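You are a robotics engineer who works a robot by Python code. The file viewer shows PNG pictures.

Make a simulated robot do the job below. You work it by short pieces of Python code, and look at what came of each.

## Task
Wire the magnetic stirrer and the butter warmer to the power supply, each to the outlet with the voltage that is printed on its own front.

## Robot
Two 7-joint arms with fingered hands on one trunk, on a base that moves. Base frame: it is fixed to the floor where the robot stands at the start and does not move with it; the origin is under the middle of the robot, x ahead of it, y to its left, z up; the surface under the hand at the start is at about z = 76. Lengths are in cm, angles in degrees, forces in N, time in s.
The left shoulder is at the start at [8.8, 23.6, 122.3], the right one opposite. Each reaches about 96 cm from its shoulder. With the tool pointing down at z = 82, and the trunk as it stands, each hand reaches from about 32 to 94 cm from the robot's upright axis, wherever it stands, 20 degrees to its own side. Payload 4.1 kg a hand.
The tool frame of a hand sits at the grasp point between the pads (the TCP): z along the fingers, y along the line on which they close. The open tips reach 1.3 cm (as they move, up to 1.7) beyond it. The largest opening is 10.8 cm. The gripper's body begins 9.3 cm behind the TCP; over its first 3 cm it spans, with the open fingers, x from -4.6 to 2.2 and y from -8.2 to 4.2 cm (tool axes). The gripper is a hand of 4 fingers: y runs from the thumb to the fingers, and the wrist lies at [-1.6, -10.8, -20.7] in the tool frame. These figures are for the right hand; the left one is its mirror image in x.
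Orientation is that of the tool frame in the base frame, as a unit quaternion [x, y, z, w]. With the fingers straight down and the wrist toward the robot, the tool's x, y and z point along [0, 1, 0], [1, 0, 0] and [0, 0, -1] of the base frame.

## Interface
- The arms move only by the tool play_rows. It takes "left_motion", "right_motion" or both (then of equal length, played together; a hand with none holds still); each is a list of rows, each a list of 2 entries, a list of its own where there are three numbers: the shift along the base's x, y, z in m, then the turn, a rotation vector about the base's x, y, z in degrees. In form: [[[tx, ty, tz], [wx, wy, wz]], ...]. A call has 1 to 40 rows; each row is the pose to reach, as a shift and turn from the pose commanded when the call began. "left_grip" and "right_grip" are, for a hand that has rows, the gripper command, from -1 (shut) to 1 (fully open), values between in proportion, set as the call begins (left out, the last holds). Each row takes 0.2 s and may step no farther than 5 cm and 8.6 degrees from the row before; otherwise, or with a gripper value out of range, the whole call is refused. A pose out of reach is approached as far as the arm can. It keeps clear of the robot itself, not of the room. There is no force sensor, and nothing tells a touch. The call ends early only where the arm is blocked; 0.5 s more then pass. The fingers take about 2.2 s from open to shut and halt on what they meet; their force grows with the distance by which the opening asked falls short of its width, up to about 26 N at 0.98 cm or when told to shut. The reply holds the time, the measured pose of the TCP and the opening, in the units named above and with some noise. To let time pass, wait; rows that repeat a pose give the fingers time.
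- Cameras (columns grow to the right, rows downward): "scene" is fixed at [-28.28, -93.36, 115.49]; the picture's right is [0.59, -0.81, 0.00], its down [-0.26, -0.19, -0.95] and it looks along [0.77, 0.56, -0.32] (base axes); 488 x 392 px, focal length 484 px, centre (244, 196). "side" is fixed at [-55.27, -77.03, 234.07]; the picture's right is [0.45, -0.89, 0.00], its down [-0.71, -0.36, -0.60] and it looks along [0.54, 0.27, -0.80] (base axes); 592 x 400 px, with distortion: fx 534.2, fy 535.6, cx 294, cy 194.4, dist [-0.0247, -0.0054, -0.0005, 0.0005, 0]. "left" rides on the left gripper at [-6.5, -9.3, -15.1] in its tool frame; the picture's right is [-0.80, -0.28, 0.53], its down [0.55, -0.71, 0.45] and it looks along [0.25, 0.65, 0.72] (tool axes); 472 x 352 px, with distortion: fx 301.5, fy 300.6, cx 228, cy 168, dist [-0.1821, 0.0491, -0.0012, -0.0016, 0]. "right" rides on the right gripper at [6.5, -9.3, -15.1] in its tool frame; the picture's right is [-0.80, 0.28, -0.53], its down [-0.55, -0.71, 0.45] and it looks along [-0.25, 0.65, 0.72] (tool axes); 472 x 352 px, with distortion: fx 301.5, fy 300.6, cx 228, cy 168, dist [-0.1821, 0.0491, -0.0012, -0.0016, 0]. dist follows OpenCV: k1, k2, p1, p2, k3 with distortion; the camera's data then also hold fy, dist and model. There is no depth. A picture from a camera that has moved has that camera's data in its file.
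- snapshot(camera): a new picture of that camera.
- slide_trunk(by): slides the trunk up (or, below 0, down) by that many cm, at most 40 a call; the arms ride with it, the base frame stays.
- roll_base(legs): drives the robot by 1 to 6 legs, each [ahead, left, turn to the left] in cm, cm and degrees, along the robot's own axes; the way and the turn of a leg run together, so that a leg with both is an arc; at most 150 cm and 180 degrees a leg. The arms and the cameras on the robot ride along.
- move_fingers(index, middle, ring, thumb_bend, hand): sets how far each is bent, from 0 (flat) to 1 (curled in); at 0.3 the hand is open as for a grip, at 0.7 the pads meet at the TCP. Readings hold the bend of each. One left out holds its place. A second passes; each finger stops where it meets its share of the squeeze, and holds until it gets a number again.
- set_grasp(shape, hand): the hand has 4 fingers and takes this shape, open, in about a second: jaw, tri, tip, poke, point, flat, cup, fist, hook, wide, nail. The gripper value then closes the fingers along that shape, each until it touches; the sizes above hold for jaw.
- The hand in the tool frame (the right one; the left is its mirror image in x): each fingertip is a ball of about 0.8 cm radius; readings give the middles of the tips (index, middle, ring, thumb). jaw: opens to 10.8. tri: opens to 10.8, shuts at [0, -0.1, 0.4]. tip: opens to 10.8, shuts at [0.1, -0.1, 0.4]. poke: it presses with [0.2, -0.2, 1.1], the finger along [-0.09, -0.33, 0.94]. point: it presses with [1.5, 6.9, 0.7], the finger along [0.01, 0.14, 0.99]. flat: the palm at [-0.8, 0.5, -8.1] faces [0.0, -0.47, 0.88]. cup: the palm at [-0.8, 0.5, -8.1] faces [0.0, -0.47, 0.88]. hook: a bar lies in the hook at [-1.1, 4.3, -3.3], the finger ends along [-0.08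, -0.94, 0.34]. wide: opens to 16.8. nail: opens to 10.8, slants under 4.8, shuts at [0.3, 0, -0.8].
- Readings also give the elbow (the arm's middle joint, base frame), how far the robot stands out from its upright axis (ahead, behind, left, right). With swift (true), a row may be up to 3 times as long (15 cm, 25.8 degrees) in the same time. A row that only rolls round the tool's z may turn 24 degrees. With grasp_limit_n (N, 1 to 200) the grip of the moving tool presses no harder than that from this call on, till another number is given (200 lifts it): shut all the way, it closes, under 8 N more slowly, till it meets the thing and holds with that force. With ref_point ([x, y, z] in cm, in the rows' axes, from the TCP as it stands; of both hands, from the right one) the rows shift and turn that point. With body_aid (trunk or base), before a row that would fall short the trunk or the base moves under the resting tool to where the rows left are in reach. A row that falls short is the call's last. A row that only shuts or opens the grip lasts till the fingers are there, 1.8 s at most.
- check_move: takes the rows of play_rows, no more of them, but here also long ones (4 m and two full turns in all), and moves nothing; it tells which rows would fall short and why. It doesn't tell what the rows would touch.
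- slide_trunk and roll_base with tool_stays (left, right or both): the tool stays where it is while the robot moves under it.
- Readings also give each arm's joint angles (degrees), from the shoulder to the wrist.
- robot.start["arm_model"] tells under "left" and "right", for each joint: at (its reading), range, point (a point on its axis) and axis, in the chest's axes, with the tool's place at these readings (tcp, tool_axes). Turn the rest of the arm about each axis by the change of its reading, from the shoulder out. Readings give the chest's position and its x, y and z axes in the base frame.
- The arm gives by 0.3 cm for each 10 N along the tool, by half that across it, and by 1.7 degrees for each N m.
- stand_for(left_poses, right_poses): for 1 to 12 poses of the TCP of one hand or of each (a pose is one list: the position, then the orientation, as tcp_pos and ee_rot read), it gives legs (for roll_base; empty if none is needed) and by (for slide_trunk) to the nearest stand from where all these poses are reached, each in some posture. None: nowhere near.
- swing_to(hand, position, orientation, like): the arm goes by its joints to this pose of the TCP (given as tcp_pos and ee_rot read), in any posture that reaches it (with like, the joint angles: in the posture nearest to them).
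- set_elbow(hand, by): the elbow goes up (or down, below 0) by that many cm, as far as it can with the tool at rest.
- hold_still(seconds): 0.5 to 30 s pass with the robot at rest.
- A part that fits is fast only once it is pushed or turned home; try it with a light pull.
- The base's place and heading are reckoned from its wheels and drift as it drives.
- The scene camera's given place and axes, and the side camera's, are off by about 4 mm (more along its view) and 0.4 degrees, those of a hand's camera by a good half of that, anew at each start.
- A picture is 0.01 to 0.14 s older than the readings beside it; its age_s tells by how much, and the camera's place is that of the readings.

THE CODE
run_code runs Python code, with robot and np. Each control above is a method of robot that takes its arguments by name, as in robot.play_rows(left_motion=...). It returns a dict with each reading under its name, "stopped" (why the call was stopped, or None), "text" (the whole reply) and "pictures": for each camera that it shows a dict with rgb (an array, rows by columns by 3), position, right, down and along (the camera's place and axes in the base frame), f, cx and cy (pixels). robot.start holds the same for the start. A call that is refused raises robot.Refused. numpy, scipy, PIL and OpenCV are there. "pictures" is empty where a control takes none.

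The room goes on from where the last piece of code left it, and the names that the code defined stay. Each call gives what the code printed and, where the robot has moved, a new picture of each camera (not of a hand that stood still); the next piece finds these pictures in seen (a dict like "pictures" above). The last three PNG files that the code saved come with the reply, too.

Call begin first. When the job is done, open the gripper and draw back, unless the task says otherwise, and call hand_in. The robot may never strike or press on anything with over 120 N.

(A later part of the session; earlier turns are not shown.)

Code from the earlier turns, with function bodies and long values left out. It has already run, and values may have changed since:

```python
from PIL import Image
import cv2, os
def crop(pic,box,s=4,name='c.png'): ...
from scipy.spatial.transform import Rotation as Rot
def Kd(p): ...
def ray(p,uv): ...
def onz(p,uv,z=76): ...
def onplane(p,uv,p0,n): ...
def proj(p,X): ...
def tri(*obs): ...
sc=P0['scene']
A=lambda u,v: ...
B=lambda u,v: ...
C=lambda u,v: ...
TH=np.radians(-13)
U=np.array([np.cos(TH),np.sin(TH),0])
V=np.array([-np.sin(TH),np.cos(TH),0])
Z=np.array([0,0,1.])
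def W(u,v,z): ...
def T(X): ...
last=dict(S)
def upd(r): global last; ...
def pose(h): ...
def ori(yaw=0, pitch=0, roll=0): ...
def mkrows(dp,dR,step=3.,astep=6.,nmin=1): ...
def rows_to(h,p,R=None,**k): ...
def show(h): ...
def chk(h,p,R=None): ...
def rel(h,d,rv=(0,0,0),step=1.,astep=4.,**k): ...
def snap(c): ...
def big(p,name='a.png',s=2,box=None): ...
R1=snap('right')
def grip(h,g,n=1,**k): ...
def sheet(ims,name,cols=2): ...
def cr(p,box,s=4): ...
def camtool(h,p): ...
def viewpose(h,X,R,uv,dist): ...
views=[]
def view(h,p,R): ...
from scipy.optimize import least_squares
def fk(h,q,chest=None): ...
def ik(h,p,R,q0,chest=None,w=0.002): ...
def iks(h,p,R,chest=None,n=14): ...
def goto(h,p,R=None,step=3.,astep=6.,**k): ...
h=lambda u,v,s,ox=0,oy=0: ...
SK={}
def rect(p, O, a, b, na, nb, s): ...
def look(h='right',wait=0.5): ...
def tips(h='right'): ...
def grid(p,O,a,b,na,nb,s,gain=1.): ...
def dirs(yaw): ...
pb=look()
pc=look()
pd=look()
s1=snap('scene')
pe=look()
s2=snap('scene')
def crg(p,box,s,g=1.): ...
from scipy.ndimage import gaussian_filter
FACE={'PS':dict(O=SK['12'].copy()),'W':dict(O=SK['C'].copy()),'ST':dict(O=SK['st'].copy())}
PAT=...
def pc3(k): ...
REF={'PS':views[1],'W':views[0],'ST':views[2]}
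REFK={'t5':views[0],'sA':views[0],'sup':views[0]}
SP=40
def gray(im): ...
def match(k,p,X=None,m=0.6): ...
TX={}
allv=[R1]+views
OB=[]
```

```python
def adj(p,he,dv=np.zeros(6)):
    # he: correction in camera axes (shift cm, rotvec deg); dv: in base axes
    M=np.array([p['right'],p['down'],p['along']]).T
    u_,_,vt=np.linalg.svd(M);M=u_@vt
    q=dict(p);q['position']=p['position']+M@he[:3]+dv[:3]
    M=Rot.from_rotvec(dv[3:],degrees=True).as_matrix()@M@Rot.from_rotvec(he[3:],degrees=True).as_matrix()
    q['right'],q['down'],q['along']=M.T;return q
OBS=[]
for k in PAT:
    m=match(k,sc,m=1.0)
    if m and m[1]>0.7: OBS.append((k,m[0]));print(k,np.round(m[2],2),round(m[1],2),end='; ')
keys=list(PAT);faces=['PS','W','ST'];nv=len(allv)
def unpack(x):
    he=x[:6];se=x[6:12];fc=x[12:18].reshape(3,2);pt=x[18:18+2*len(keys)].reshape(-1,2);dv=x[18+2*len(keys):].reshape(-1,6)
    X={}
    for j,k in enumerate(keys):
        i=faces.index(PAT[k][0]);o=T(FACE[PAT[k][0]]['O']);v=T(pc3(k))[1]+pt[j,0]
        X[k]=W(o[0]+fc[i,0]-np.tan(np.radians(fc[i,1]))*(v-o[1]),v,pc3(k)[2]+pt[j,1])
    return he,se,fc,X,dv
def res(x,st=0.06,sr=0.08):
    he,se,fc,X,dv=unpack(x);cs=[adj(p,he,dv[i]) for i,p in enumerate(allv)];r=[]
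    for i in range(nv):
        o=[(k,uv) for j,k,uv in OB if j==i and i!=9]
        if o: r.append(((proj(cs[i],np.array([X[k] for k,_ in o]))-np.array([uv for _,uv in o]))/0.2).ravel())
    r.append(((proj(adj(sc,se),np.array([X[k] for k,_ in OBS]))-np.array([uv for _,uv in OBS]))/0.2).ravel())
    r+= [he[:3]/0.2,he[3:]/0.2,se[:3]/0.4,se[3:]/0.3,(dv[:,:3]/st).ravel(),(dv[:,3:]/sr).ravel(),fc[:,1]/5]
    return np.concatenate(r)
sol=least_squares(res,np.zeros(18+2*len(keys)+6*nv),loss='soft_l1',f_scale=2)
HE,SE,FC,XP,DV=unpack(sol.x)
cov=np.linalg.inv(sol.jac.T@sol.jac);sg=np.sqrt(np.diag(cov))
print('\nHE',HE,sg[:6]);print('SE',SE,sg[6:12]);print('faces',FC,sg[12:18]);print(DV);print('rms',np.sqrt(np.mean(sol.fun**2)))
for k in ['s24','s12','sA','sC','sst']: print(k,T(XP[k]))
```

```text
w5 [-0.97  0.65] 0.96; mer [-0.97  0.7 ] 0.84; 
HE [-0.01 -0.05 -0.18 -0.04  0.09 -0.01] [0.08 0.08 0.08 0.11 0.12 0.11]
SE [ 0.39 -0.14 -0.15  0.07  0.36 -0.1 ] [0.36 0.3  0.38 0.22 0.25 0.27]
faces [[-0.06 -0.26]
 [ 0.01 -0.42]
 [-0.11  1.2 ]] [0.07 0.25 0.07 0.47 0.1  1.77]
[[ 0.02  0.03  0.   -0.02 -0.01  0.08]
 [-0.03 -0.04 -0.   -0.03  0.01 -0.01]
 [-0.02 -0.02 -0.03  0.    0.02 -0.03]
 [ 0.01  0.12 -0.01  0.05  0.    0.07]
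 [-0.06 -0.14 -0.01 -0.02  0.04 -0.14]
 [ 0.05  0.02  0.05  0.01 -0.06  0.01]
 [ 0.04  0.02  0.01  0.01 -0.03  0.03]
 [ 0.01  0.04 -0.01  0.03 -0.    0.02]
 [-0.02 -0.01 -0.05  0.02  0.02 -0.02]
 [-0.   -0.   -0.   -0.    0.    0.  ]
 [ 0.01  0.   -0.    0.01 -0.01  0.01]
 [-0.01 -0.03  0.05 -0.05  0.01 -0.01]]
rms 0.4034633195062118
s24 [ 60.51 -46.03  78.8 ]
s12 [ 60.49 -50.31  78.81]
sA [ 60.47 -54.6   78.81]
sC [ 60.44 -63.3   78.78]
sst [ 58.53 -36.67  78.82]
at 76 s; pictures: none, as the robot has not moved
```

```python
def C_(p): return adj(p,HE)
def toolcam(p):
    q=C_(p);t,R=p['tcp'];Ri=R.inv()
    q['position']=Ri.apply(q['position']-t)
    for k in('right','down','along'): q[k]=Ri.apply(q[k])
    return q
for p in views[5:]+[pb,pc,pd,pe]: print(toolcam(p)['position'],toolcam(p)['along']*100)
def boxpts(x0,x1,w,hh): return np.array([[x,y,z] for x in(x0,x1) for y in(-w/2,w/2) for z in(-hh/2,hh/2)])
EDG=[(a,b) for a in range(8) for b in range(a+1,8) if bin(a^b).count('1')==1]
# plug frame: origin at the shoulder's middle, x toward the nose, y left, z up
DA=dict(L=2.65,w=1.6,h=0.8,nl=0.9,nw=1.2,nh=0.45)
def overlay(cam,rgb,t,R,D,box,s=10,g=1.5,extra=None):
    im=np.clip(np.array(Image.fromarray(rgb).crop(box).resize(((box[2]-box[0])*s,(box[3]-box[1])*s),Image.BICUBIC))*float(g),0,255).astype(np.uint8)
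    for B_,col in((boxpts(-D['L'],0,D['w'],D['h']),(255,0,0)),(boxpts(0,D['nl'],D['nw'],D['nh']),(0,80,255))):
        uv=(proj(cam,t+R.apply(B_))-box[:2]+.5)*s-.5
        for a,b in EDG: cv2.line(im,tuple(np.round(uv[a]*16).astype(int).tolist()),tuple(np.round(uv[b]*16).astype(int).tolist()),col,1,cv2.LINE_AA,4)
    if extra is not None:
        for e in (proj(cam,extra)-box[:2]+.5)*s-.5: cv2.drawMarker(im,tuple(np.round(e).astype(int).tolist()),(255,0,255),cv2.MARKER_CROSS,14,1)
    return Image.fromarray(im)
def Rw(yaw,pitch=0,roll=0): return Rot.from_euler('ZYX',[np.degrees(TH)+yaw,-pitch,roll],degrees=True)
f,l=dirs(7.5);tA=W(44.66,-55.37,76.4)+f*1.33
ims=[]
for p in [R1,views[7],views[8],views[9],views[10],pb]:
    i=[j for j,a in enumerate(allv) if a is p];cam=adj(p,HE,DV[i[0]] if i else np.zeros(6))
    c=proj(cam,tA-f*.8)[0].round().astype(int);ims.append(overlay(cam,p['rgb'],tA,Rw(7.5),DA,(c[0]-37,c[1]-30,c[0]+37,c[1]+30),8))
sheet(ims,'a.png',3)
```

```text
[  6.53  -9.54 -15.36] [-24.96  65.04  71.74]
[  6.63  -9.34 -15.42] [-25.41  65.14  71.49]
[  6.52  -9.32 -15.51] [-24.7   64.72  72.12]
[  6.45  -9.3  -15.35] [-25.38  64.93  71.7 ]
[  6.44  -9.37 -15.45] [-25.16  64.89  71.81]
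[  6.52  -9.37 -15.21] [-24.8   65.04  71.8 ]
[  6.58  -9.48 -15.28] [-24.81  64.79  72.02]
[  6.79  -9.39 -15.28] [-25.35  64.68  71.93]
[  6.51  -9.48 -15.3 ] [-24.76  65.1   71.76]
[  6.52  -9.48 -15.31] [-24.76  65.11  71.75]
at 76 s; pictures: a.png
```

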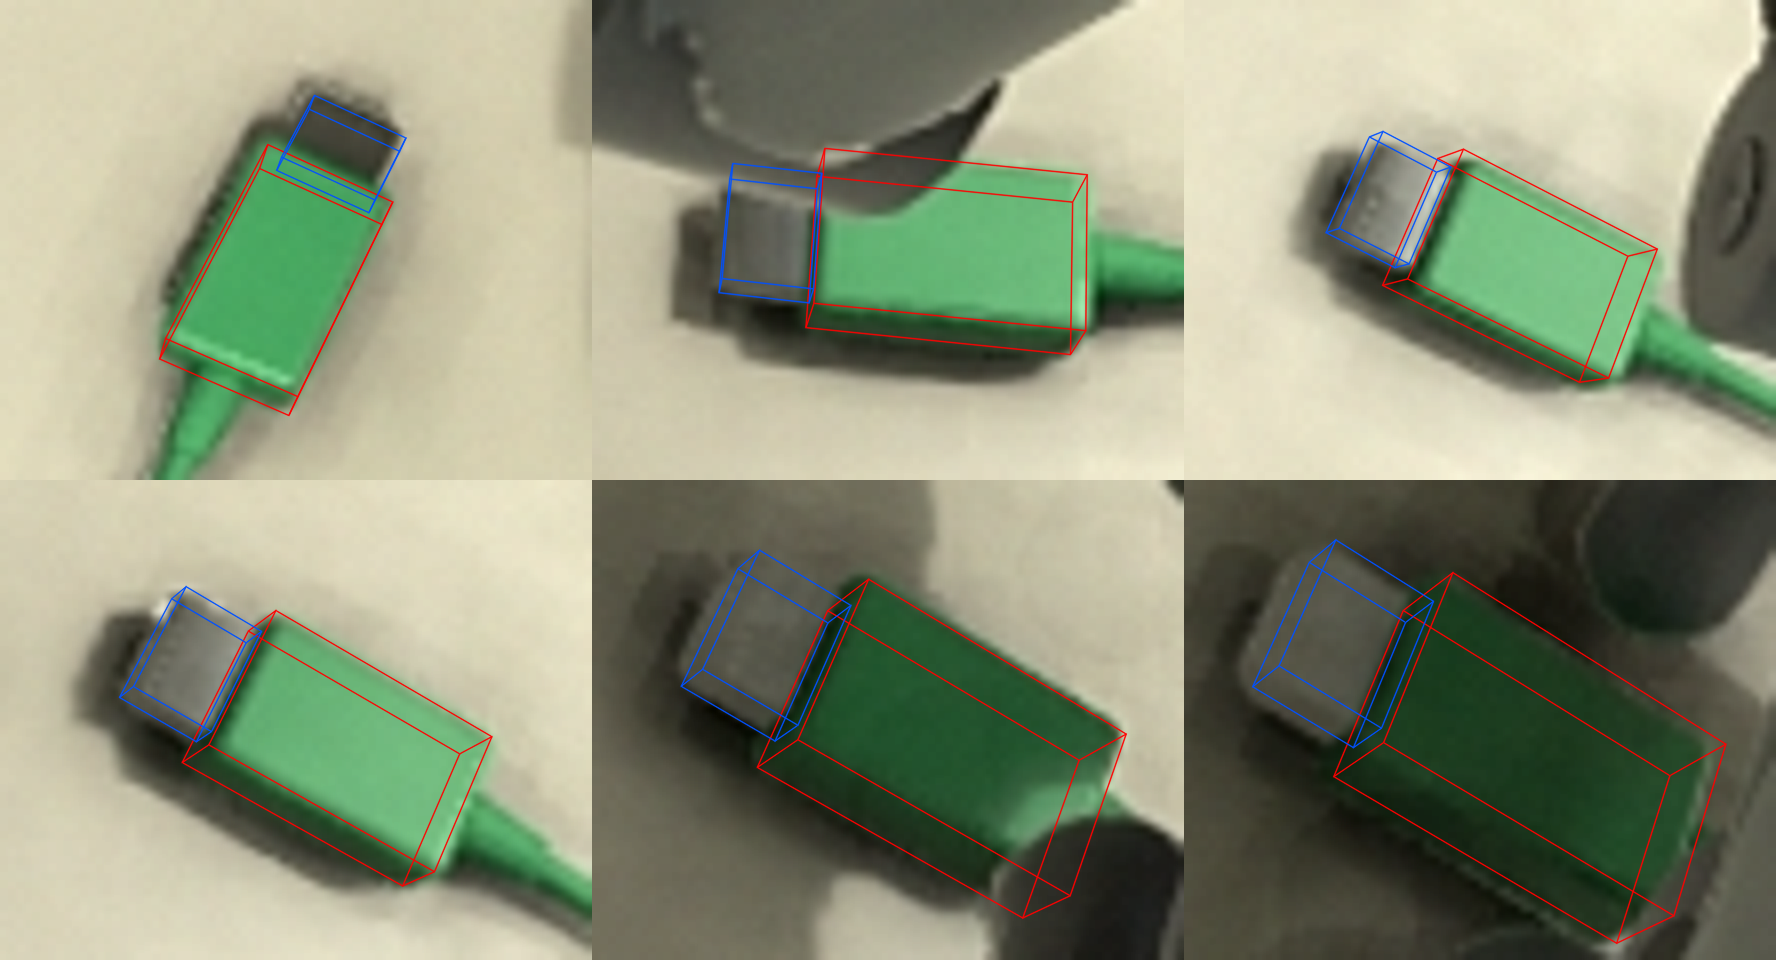

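```python
from scipy.ndimage import map_coordinates
from scipy.spatial import ConvexHull
def meanmount(ps):
    cs=[toolcam(p) for p in ps];q=dict(cs[0]);q['position']=np.mean([c['position'] for c in cs],0)
    M=Rot.from_matrix([np.array([c['right'],c['down'],c['along']]).T for c in cs]).mean().as_matrix();q['right'],q['down'],q['along']=M.T
    print('mount',q['position'],np.std([c['position'] for c in cs],0),q['along']*100);return q
MT=meanmount(views+[pb,pc,pd])
RT0=Rot.from_matrix(np.diag([1,-1,-1.]))  # plug frame in the right tool frame when straight
def Rp(a): return RT0*Rot.from_euler('ZYX',[a[0],-a[1],a[2]],degrees=True)
def hull_sd(cam,t,R,B_,r,pts):
    P=t+R.apply(B_);uv=proj(cam,P);eq=ConvexHull(uv).equations
    c=P.mean(0);d=c-cam['position'];n=np.cross(d,cam['right']);n/=np.linalg.norm(n);rp=np.linalg.norm(np.diff(proj(cam,np.array([c,c+n*r])),axis=0))
    return (pts@eq[:,:2].T+eq[:,2]).max(1)-rp
def edgepts(rgb,a,b,n=8,w=2.5):
    # strongest colour step across the segment a-b
    a=np.array(a,float);b=np.array(b,float);d=(b-a)/np.linalg.norm(b-a);nn=np.array([-d[1],d[0]]);out=[]
    ss=np.arange(-w-1,w+1.01,0.1)
    for s in np.linspace(0,1,n):
        c=a+(b-a)*s;pr=0
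        for o in(-.7,0,.7):
            P=c+d*o+ss[:,None]*nn;pr=pr+np.stack([map_coordinates(rgb[...,k].astype(float),[P[:,1],P[:,0]],order=3) for k in range(3)],1)
        g=np.linalg.norm(gaussian_filter(pr,(4,0),order=(1,0)),axis=1);g[:10]=0;g[-10:]=0
        out.append(c+nn*ss[np.argmax(g)])
    return np.array(out)
def marks(im,pts,box,s):
    a=np.array(im)
    for e in (np.array(pts)-box[:2]+.5)*s-.5: cv2.circle(a,tuple(np.round(e).astype(int).tolist()),2,(255,255,0),-1)
    return Image.fromarray(a)
BX=(175,183,249,243)
ims=[overlay(MT,p['rgb'],np.array([1.9,0.05,z]),Rp([0,0,0]),DA,BX,12,1.7,extra=p['tips'][[0,3]]) for p,z in((pb,-0.28),(pe,-0.5))]
sheet(ims,'a.png',2)
```

```text
mount [  6.55  -9.4  -15.34] [0.1  0.07 0.08] [-25.05  64.89  71.85]
at 76 s; pictures: a.png
```

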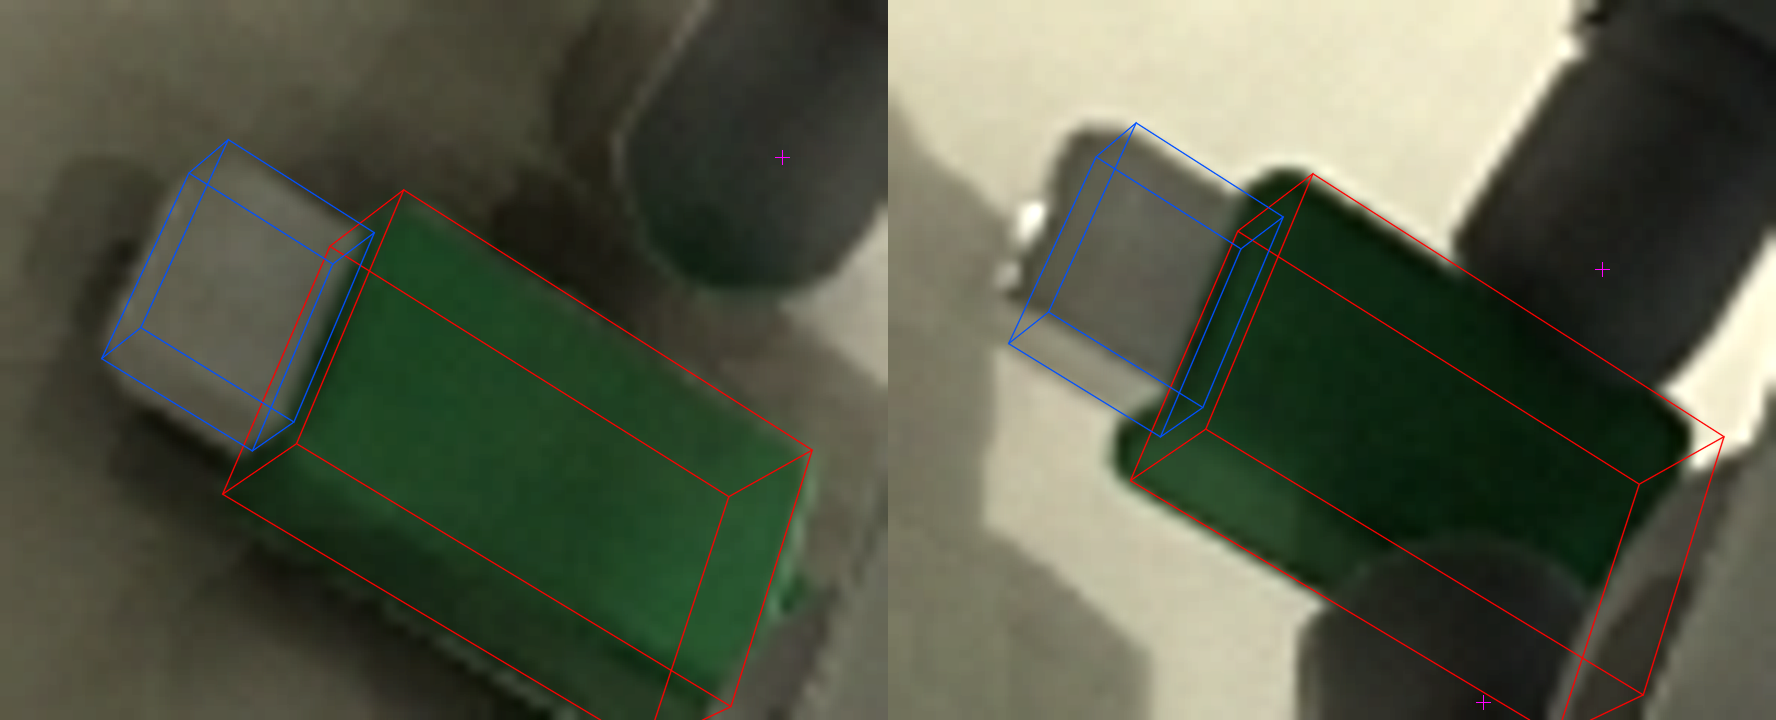

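```python
def cp(x,y,box=BX,s=12,ox=0,oy=0): return np.array([(x-ox+.5)/s-.5+box[0],(y-oy+.5)/s-.5+box[1]])
def line_d(cam,t,R,p0,p1,pts):
    a,b=proj(cam,t+R.apply(np.array([p0,p1],float)));d=(b-a)/np.linalg.norm(b-a);return (pts-a)@np.array([-d[1],d[0]])
def fitplug(cam,E,D,x0,sig,Rf=Rp,r=0.1):
    def f(x):
        t=x[:3];R=Rf(x[3:6]);o=[]
        for kind,pts in E:
            if kind=='body': o.append(hull_sd(cam,t,R,boxpts(-D['L']+r,-r,D['w']-2*r,D['h']-2*r),r,pts)/0.2)
            elif kind=='nose': o.append(hull_sd(cam,t,R,boxpts(-.5,D['nl']-.05,D['nw']-.1,D['nh']-.1),.05,pts)/0.25)
            else: o.append(line_d(cam,t,R,kind[0],kind[1],pts)/0.35)
        return np.r_[np.concatenate(o),(x-x0)/sig]
    s=least_squares(f,x0,loss='soft_l1');sg=np.sqrt(np.diag(np.linalg.inv(s.jac.T@s.jac)))
    print('fit',s.x,'+-',sg,'rms',np.sqrt(np.mean(s.fun**2)));return s.x
c2=lambda x,y:cp(x,y,ox=888)
im=pe['rgb'];D=DA
E=[('body',edgepts(im,c2(1325,185),c2(1440,258))),('body',edgepts(im,c2(1672,398),c2(1682,408),2,1.5)),('body',edgepts(im,c2(1140,490),c2(1300,590),10)),
('body',edgepts(im,c2(1248,185),c2(1275,170),3)),('body',edgepts(im,c2(1113,440),c2(1113,460),2)),('body',edgepts(im,c2(1692,430),c2(1692,450),2,1.5)),('body',edgepts(im,c2(1645,515),c2(1610,570),3,1.5)),
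('nose',edgepts(im,c2(1130,135),c2(1215,185),6)),
(([0,-.6,.225],[0,.6,.225]),edgepts(im,c2(1230,220),c2(1170,375),8)),(([0,.585,.21],[.9,.585,.21]),edgepts(im,c2(1045,322),c2(1135,378),6,1.5)),(([0,.77,.37],[-2,.77,.37]),edgepts(im,c2(1200,432),c2(1290,490),5,1.5))]
xA=fitplug(MT,E,DA,np.array([2.05,.06,-.5,0,0,0]),np.array([1,.04,1,5,5,5]))
xA2=fitplug(MT,E,dict(DA,L=2.6),np.array([2.05,.06,-.5,0,0,0]),np.array([1,.04,1,5,5,5]))
o=marks(overlay(MT,im,xA2[:3],Rp(xA2[3:]),dict(DA,L=2.6),BX,12,1.7),np.vstack([e[1] for e in E]),BX,12)
im=pb['rgb']
E0=[('body',edgepts(im,cp(420,208),cp(780,440),10,1.5)),('body',edgepts(im,cp(300,560),cp(560,700),8,1.5)),('body',edgepts(im,cp(805,480),cp(775,590),4,1.5)),('nose',edgepts(im,cp(245,155),cp(335,212),5,1.5)),('nose',edgepts(im,cp(130,392),cp(220,447),5,1.5)),
(([0,-.6,.225],[0,.6,.225]),edgepts(im,cp(348,250),cp(280,410),8,1.5)),(([0,.77,.37],[-2,.77,.37]),edgepts(im,cp(320,470),cp(680,680),8,1.5))]
x0=fitplug(MT,E0,dict(DA,L=2.6),np.array([1.9,.05,-.28,0,0,0]),np.array([1,1,.04,5,5,5]))
sheet([o,marks(overlay(MT,im,x0[:3],Rp(x0[3:]),dict(DA,L=2.6),BX,12,2.2),np.vstack([e[1] for e in E0]),BX,12)],'a.png')
```

```text
fit [ 2.24 -0.27 -0.94  2.    1.57 -2.31] +- [0.02 0.05 0.07 0.48 0.68 1.08] rms 3.0304824793297813
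fit [ 2.24 -0.28 -0.96  0.98  0.02 -2.07] +- [0.02 0.04 0.07 0.47 0.7  1.12] rms 2.7993735100327153
fit [ 2.24 -0.58 -1.18  0.06  0.72 -0.14] +- [0.03 0.06 0.09 0.5  0.77 0.91] rms 3.5763836417066295
at 76 s; pictures: a.png
```

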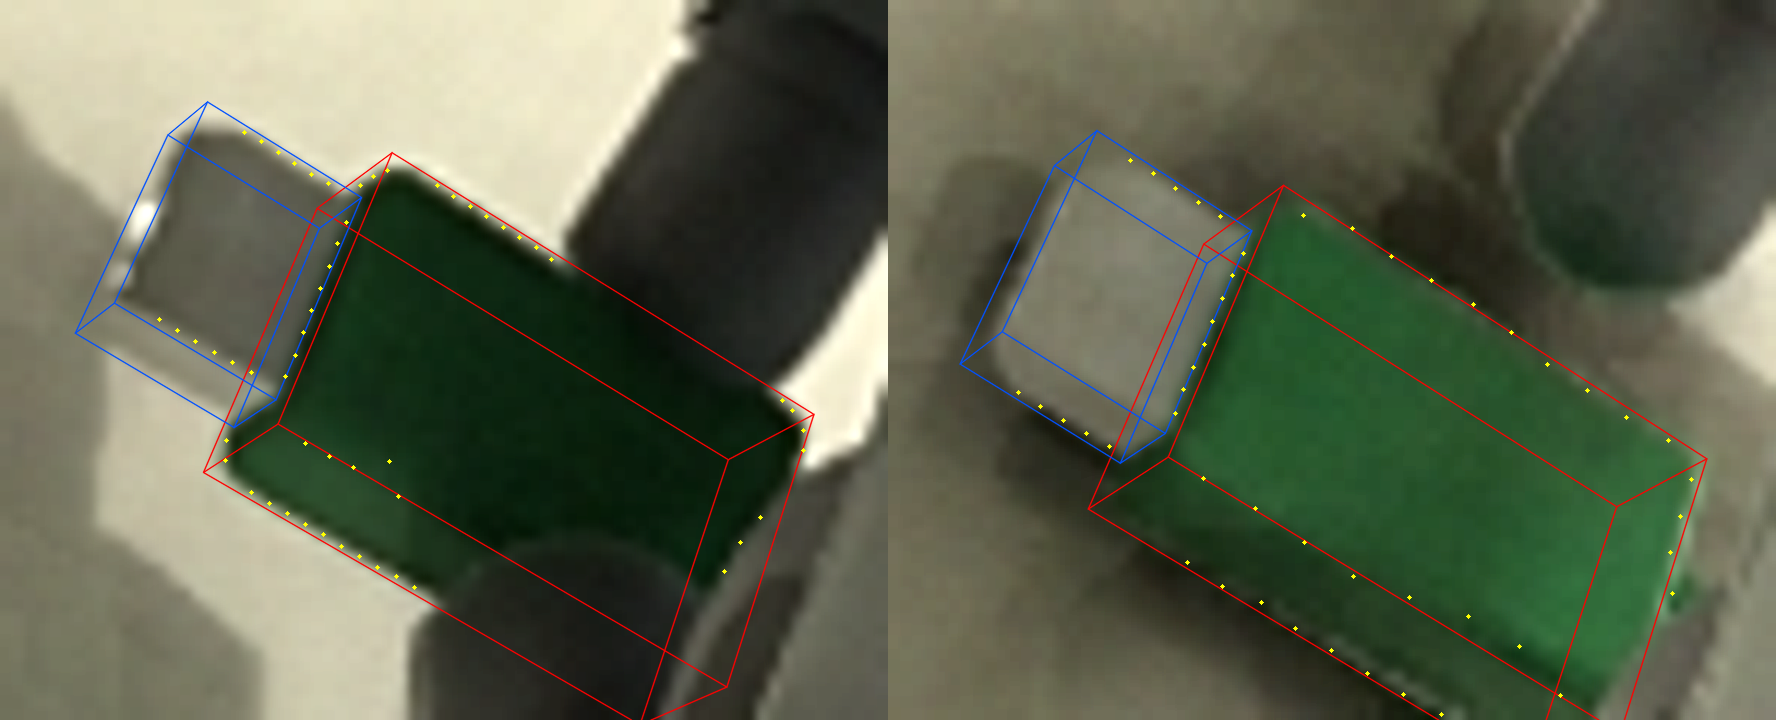

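```python
def resid(cam,E,D,t,R,r=0.1):
    o=[]
    for kind,pts in E:
        if kind=='body': o.append(hull_sd(cam,t,R,boxpts(-D['L']+r,-r,D['w']-2*r,D['h']-2*r),r,pts)/0.25)
        elif kind=='nose': o.append(hull_sd(cam,t,R,boxpts(-.5,D['nl']-.05,D['nw']-.1,D['nh']-.1),.05,pts)/0.3)
        elif kind=='root': o.append(line_d(cam,t,R,[0,-.5,D['nh']/2],[0,.5,D['nh']/2],pts)/0.35)
        elif kind=='noseedge': o.append(line_d(cam,t,R,[0,D['nw']/2-.015,D['nh']/2-.015],[1,D['nw']/2-.015,D['nh']/2-.015],pts)/0.35)
        elif kind=='bodyedge': o.append(line_d(cam,t,R,[0,D['w']/2-.03,D['h']/2-.03],[-2,D['w']/2-.03,D['h']/2-.03],pts)/0.5)
    o=np.concatenate(o);return np.sign(o)*np.sqrt(2*(np.sqrt(1+o**2)-1))
E=[(k if isinstance(k,str) else n,p) for (k,p),n in zip(E,[0]*8+['root','noseedge','bodyedge'])]
E0=[(k if isinstance(k,str) else n,p) for (k,p),n in zip(E0,[0]*5+['root','bodyedge'])]
def f(x):
    D=dict(DA,L=x[0],w=x[1],h=x[2],nw=x[3],nh=x[4]);a=x[5:11];b=x[11:17]
    return np.r_[resid(MT,E0,D,a[:3],Rp(a[3:])),resid(MT,E,D,b[:3],Rp(b[3:])),(a[2]-(0.1-x[2]/2))/.04,a[4:]/.3,(b[1]-.06)/.05,b[3:]/5,(x[:5]-[2.6,1.6,.8,1.2,.45])/.1]
s=least_squares(f,np.r_[2.6,1.6,.8,1.2,.45,1.9,.05,-.28,0,0,0,2.05,.06,-.5,0,0,0]);sg=np.sqrt(np.diag(np.linalg.inv(s.jac.T@s.jac)))
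print(s.x[:5],sg[:5]);print(s.x[5:11],sg[5:11]);print(s.x[11:],sg[11:]);print(np.sqrt(np.mean(s.fun**2)))
DA=dict(DA,L=s.x[0],w=s.x[1],h=s.x[2],nw=s.x[3],nh=s.x[4]);xA=s.x[11:]
sheet([overlay(MT,pe['rgb'],xA[:3],Rp(xA[3:]),DA,BX,12,1.7),overlay(MT,pb['rgb'],s.x[5:8],Rp(s.x[8:11]),DA,BX,12,2.2)],'a.png')
```

```text
[2.7  1.7  0.86 1.22 0.49] [0.02 0.02 0.02 0.02 0.03]
[ 1.99 -0.09 -0.38 -0.54 -0.15 -0.05] [0.02 0.02 0.04 0.28 0.29 0.29]
[ 2.02  0.18 -0.24  0.53 -0.35 -1.35] [0.02 0.04 0.06 0.56 0.84 1.28]
1.0301921074417058
at 76 s; pictures: a.png
```

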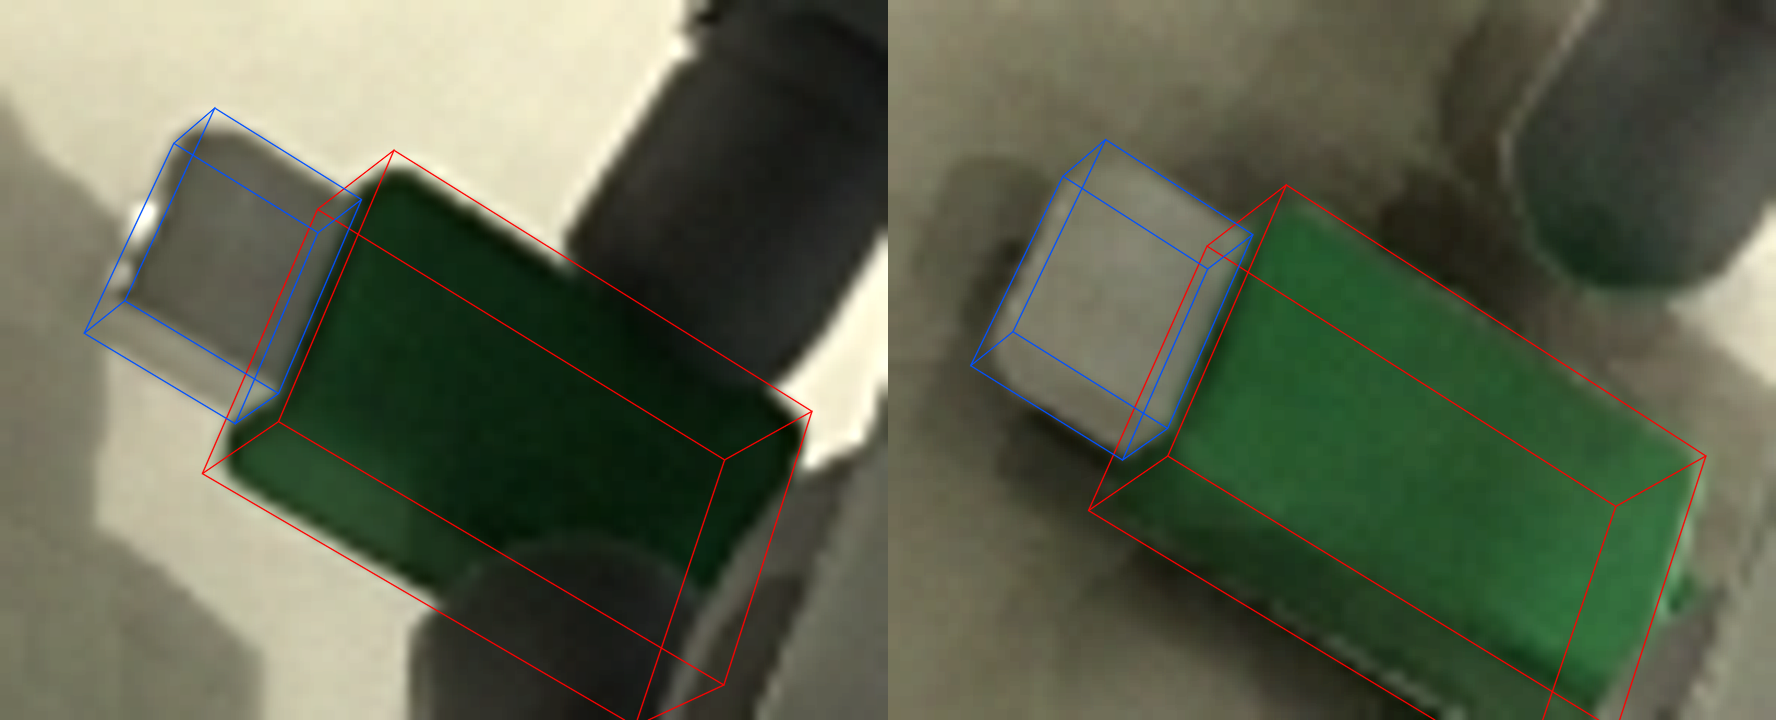

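```python
CMD={};LOG={'right':[],'left':[]}
def sync(h): CMD[h]=pose(h);LOG[h].clear()
def mv(h,p,R=None,step=1.,astep=3.,log=True,quiet=False,**k):
    p0,R0=CMD[h];R=R0 if R is None else R
    r=upd(robot.play_rows(**{h+'_motion':mkrows(np.array(p)-p0,R*R0.inv(),step=step,astep=astep)},**k));CMD[h]=(np.array(p),R)
    a,b=pose(h);e=np.r_[T(a-p),T((b*R.inv()).as_rotvec(degrees=True))]
    if log: LOG[h].append(e)
    if not quiet: print(h,'cmd',T(p),'err',e,'w',last[h+'_width'],np.array(last[h+'_fingertips'])[[0,3]].ravel())
    if np.linalg.norm(e[:3])>1.2 or r.get('stopped'): print(r['text'][:300]);sync(h);raise RuntimeError('fell short')
    return r
def dv(h,d,**k): return mv(h,CMD[h][0]+W(*d),**k)
sync('right')
seq=[]
for u in (46,48,50,52,53.5):
    mv('right',W(u,-54.5,78.5),ori(-90.8));seq.append(look())
    q=C_(seq[-1]);M=np.array([q['right'],q['down'],q['along']]).T;M0=np.array([MT['right'],MT['down'],MT['along']]).T
    Rc=Rot.from_matrix(M@M0.T);pcam=q['position']-Rc.apply(MT['position'])
    print('    by camera',T(pcam-CMD['right'][0]),T((Rc*CMD['right'][1].inv()).as_rotvec(degrees=True)),' after hold',T(pose('right')[0]-CMD['right'][0]))
sheet([crg(seq[-1],(60,120,280,300),4,1.4),cr(snap('scene'),(300,200,420,300),7)],'a.png')
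```

```text
right cmd [ 46.  -54.5  78.5] err [-0.02 -0.02  0.08  0.11  0.01 -0.34] w 1.27 [ 0.19  1.39 -0.83  0.07 -1.26 -0.92]
    by camera [-0.01 -0.18  0.11] [-0.1  -0.03 -0.14]  after hold [-0.03 -0.03  0.08]
right cmd [ 48.  -54.5  78.5] err [ 0.16 -0.02  0.06  0.1   0.13 -0.22] w 1.28 [ 0.19  1.39 -0.83  0.07 -1.26 -0.92]
    by camera [ 0.07 -0.05  0.04] [-0.01 -0.02 -0.21]  after hold [ 0.16 -0.02  0.03]
right cmd [ 50.  -54.5  78.5] err [-0.1  -0.11 -0.01  0.1   0.13 -0.22] w 1.28 [ 0.19  1.39 -0.83  0.07 -1.26 -0.92]
    by camera [-0.01 -0.03  0.07] [-0.01  0.03 -0.21]  after hold [ 0.08 -0.11  0.05]
right cmd [ 52.  -54.5  78.5] err [ 0.07  0.06  0.   -0.01  0.11 -0.22] w 1.28 [ 0.19  1.39 -0.83  0.07 -1.26 -0.92]
    by camera [-0.05 -0.07  0.03] [ 0.02  0.05 -0.16]  after hold [ 0.04  0.06 -0.02]
right cmd [ 53.5 -54.5  78.5] err [ 0.04  0.03 -0.04  0.1   0.13 -0.22] w 1.28 [ 0.19  1.39 -0.83  0.07 -1.26 -0.92]
    by camera [-0.01 -0.07  0.08] [-0.12  0.04 -0.2 ]  after hold [ 0.03  0.02 -0.05]
at 84 s; pictures: scene, right, side, a.png
```

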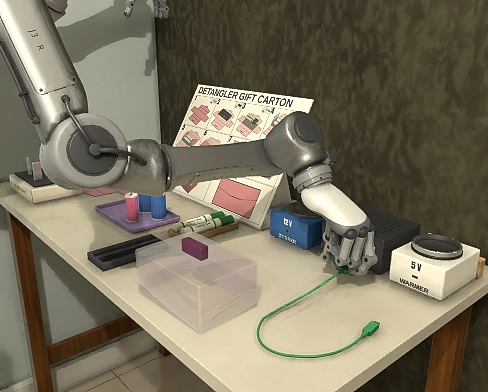

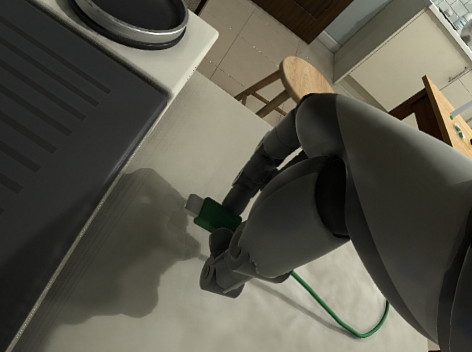

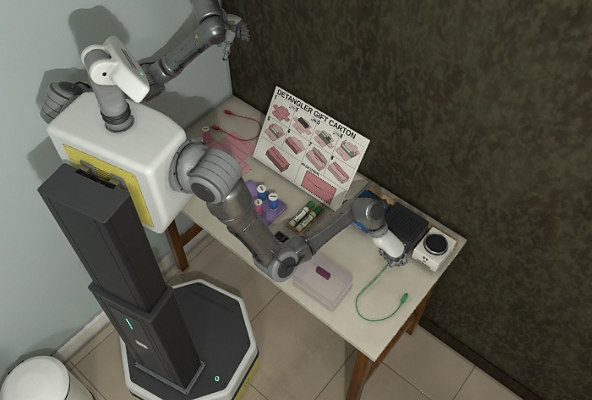

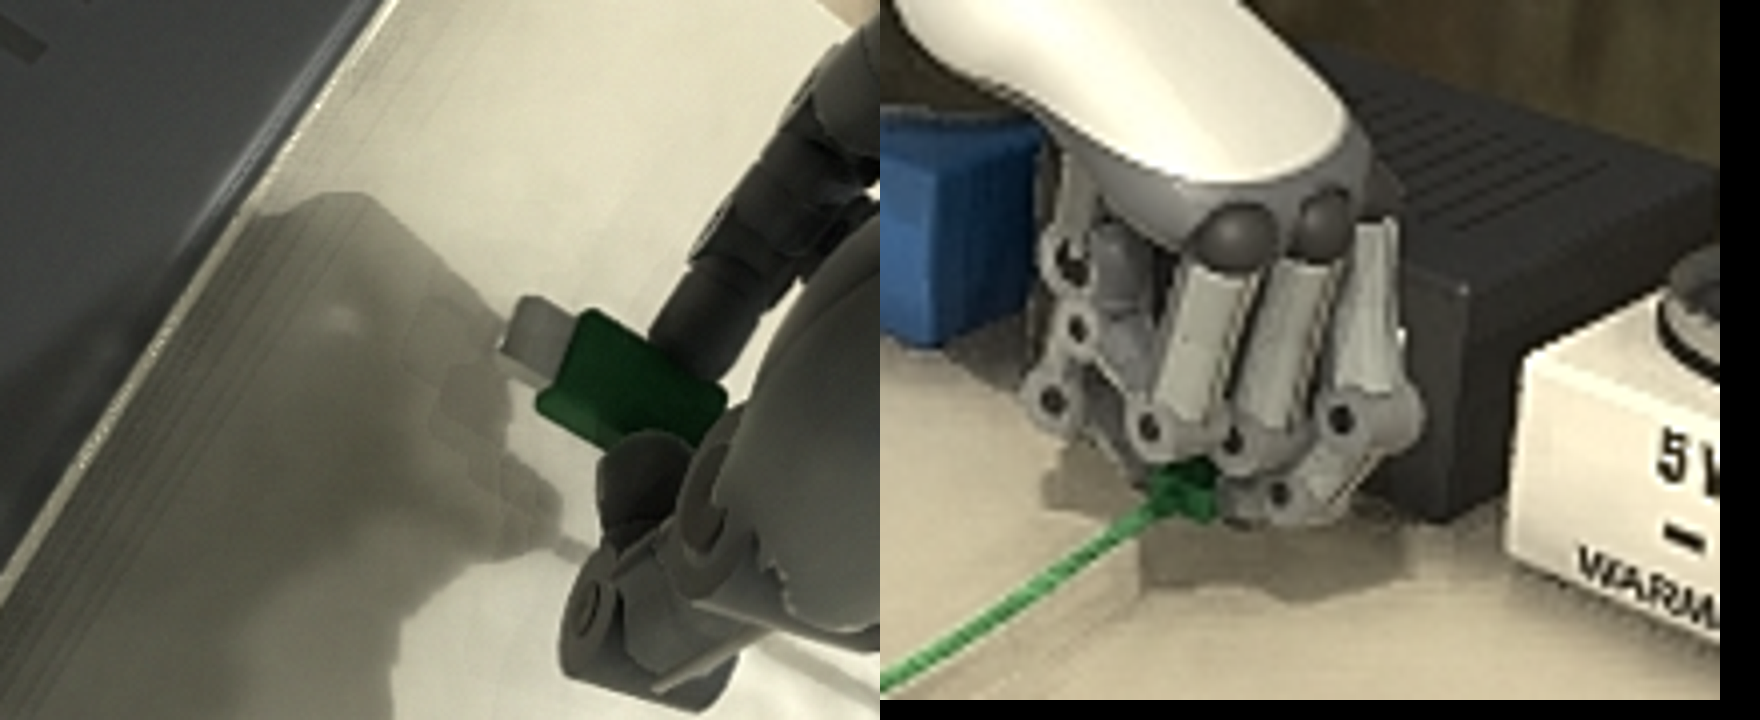

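```python
def camat(t,R,M=None):
    M=MT if M is None else M
    q=dict(M);q['position']=t+R.apply(M['position'])
    for k in('right','down','along'): q[k]=R.apply(M[k])
    return q
def withrgb(cam,p): q=dict(cam);q['rgb']=p['rgb'];return q
BAc=[adj(p,HE,DV[i]) for i,p in enumerate(allv)]
def shift2(a,b,m):
    r=cv2.matchTemplate(b,a,cv2.TM_CCOEFF_NORMED);_,mx,_,(x,y)=cv2.minMaxLoc(r)
    x=min(max(x,1),r.shape[1]-2);y=min(max(y,1),r.shape[0]-2)
    sx=x+.5*(r[y,x-1]-r[y,x+1])/(r[y,x-1]-2*r[y,x]+r[y,x+1]);sy=y+.5*(r[y-1,x]-r[y+1,x])/(r[y-1,x]-2*r[y,x]+r[y+1,x])
    return np.array([sx-(r.shape[1]-1)/2,sy-(r.shape[0]-1)/2]),mx
Xv=W(63.2,-52.5,83.1)
def hp(im): g=gray(im);return gaussian_filter(g,1.5)-gaussian_filter(g,14)
cur=withrgb(camat(CMD['right'][0]+W(.02,-.05,.04),Rot.from_rotvec([0,0,-.2],degrees=True)*CMD['right'][1]),seq[-1])
sheet([grid(c,Xv,-V,-U,5,4,45,2) for c in [BAc[0],BAc[1],BAc[2],BAc[6],BAc[8],cur]],'a.png',3)
tp=hp(rect(BAc[1],Xv,-V,-U,1.5,1.2,40));ob=[]
for i in (0,1,2,5,6,8):
    d,mx=shift2(tp,hp(rect(BAc[i],Xv,-V,-U,1.9,1.8,40)),0);print(i,d/40,mx);ob.append((BAc[i],proj(BAc[i],Xv-V*d[0]/40-U*d[1]/40)[0]))
Xv2,e=tri(*ob);print(T(Xv2),e)
d,mx=shift2(tp,hp(rect(cur,Xv2,-V,-U,1.9,1.8,40)),0);print('now: seen right/back by',d/40,mx)
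```

```text
0 [-0.03 -0.05] 0.9484214186668396
1 [-0.01  0.  ] 0.9856528639793396
2 [-0.07 -0.07] 0.8614605665206909
5 [-0.09 -0.02] 0.9372506141662598
6 [-0.08 -0.01] 0.947382390499115
8 [-0.06 -0.05] 0.9458990693092346
[ 63.3  -52.45  83.05] [0.01, 0.01, 0.03, 0.01, 0.01, 0.01]
now: seen right/back by [-0.04 -0.03] 0.9082213044166565
at 84 s; pictures: a.png
```

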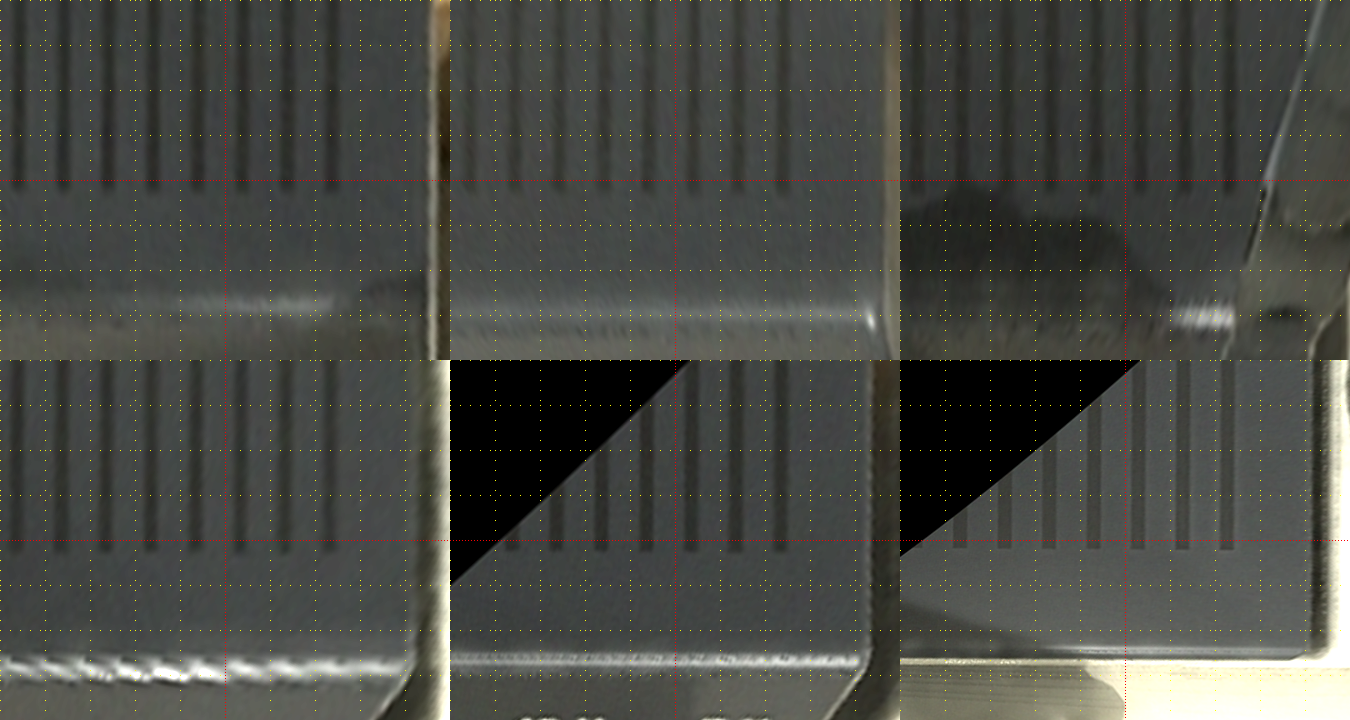

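```python
def drift(p,ref,box):
    a=gray(ref['rgb'])[box[1]:box[3],box[0]:box[2]];b=gray(p['rgb'])[box[1]-8:box[3]+8,box[0]-8:box[2]+8]
    return shift2(np.sqrt(a),np.sqrt(b),0)
mv('right',W(56.5,-54.43,78.44),ori(-90.6));ref=look();seq=[ref]
for u in (57.2,57.45,57.65,57.85):
    mv('right',W(u,-54.43,78.44),step=0.25,log=False);seq.append(look());print('   thumb',drift(seq[-1],ref,(212,226,236,250)),'index',drift(seq[-1],ref,(226,192,246,218)))
sheet([crg(p,(165,175,265,275),5,2) for p in seq]+[cr(snap('scene'),(320,220,400,300),6)],'a.png',3)
```

```text
right cmd [ 56.5  -54.43  78.44] err [ 0.01 -0.11 -0.03 -0.23 -0.02  0.16] w 1.28 [ 0.19  1.39 -0.83  0.07 -1.26 -0.92]
right cmd [ 57.2  -54.43  78.44] err [ 0.16 -0.01  0.04 -0.22 -0.14  0.16] w 1.29 [ 0.29  1.39 -0.79  0.07 -1.26 -0.92]
   thumb (array([-0.08,  0.15], dtype=float32), 0.9335007667541504) index (array([-1.36, -1.16], dtype=float32), 0.9832894802093506)
right cmd [ 57.45 -54.43  78.44] err [ 0.01 -0.09 -0.06 -0.22 -0.14  0.16] w 1.31 [ 0.29  1.39 -0.79  0.07 -1.26 -0.92]
   thumb (array([-0.07,  0.22], dtype=float32), 0.8828994631767273) index (array([-1.38, -1.2 ], dtype=float32), 0.9789012670516968)
right cmd [ 57.65 -54.43  78.44] err [-0.05 -0.13 -0.06 -0.22 -0.14  0.16] w 1.31 [ 0.29  1.39 -0.79  0.07 -1.26 -0.92]
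   thumb (array([-0.07,  0.2 ], dtype=float32), 0.8728856444358826) index (array([-1.28, -1.32], dtype=float32), 0.9808704257011414)
right cmd [ 57.85 -54.43  78.44] err [-0.22 -0.14 -0.1  -0.22 -0.14  0.16] w 1.31 [ 0.29  1.39 -0.79  0.07 -1.26 -0.92]
   thumb (array([-0.11,  0.12], dtype=float32), 0.8683112859725952) index (array([-1.27, -1.32], dtype=float32), 0.9802368879318237)
at 91 s; pictures: scene, right, side, a.png
```

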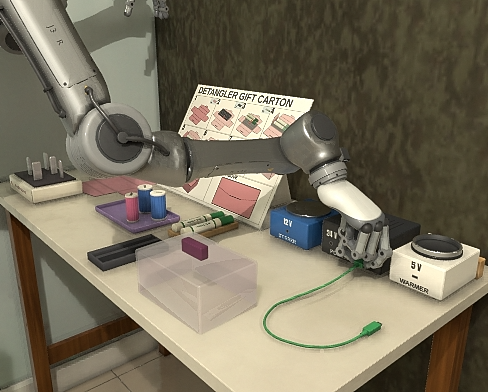

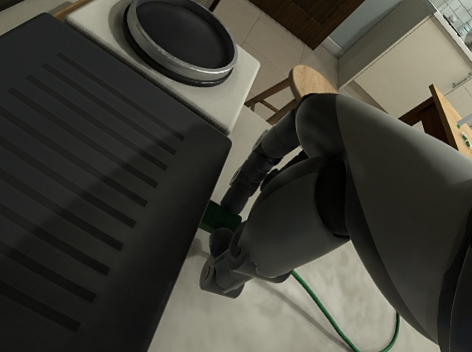

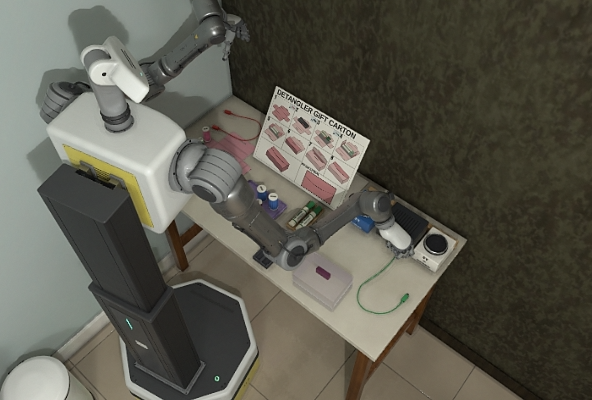

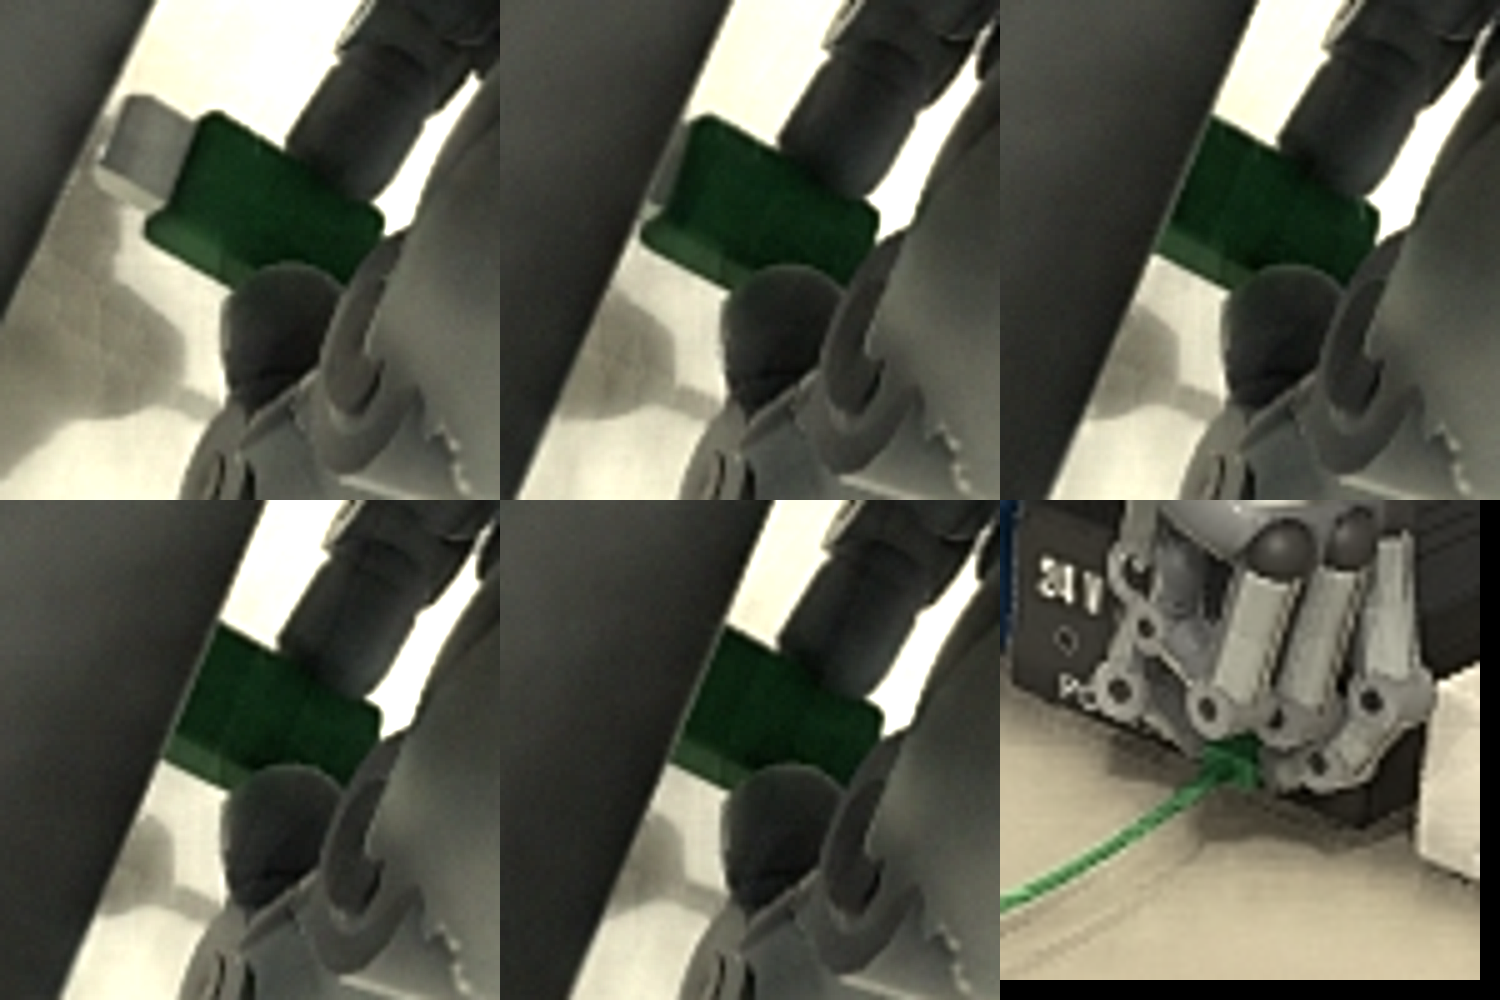

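```python
def ventpos(p,t,R):
    cur=withrgb(camat(t,R),p);d,mx=shift2(tp,hp(rect(cur,Xv2,-V,-U,1.9,1.8,40)),0);d=d/40
    return np.array([T(t)[0]+d[1],T(t)[1]+d[0]]),mx
for p,u in zip(seq,(56.5,57.2,57.45,57.65,57.85)):
    print(u,ventpos(p,W(u,-54.43,78.44),ori(-90.6)),T(p['tcp'][0]))
sheet([overlay(MT,p['rgb'],xA[:3]+[.04,-.07,-.11],Rp(xA[3:]),DA,BX,12,2.5) for p in (seq[0],seq[1],seq[2],seq[4])],'a.png')
```

```text
56.5 (array([ 56.44, -54.49]), 0.7499642372131348) [ 56.49 -54.52  78.39]
57.2 (array([ 57.18, -54.57]), 0.820081889629364) [ 57.34 -54.46  78.48]
57.45 (array([ 57.42, -54.57]), 0.8447515368461609) [ 57.45 -54.52  78.38]
57.65 (array([ 57.52, -54.61]), 0.8557040095329285) [ 57.62 -54.56  78.39]
57.85 (array([ 57.56, -54.58]), 0.8622549772262573) [ 57.59 -54.55  78.38]
at 91 s; pictures: a.png
```

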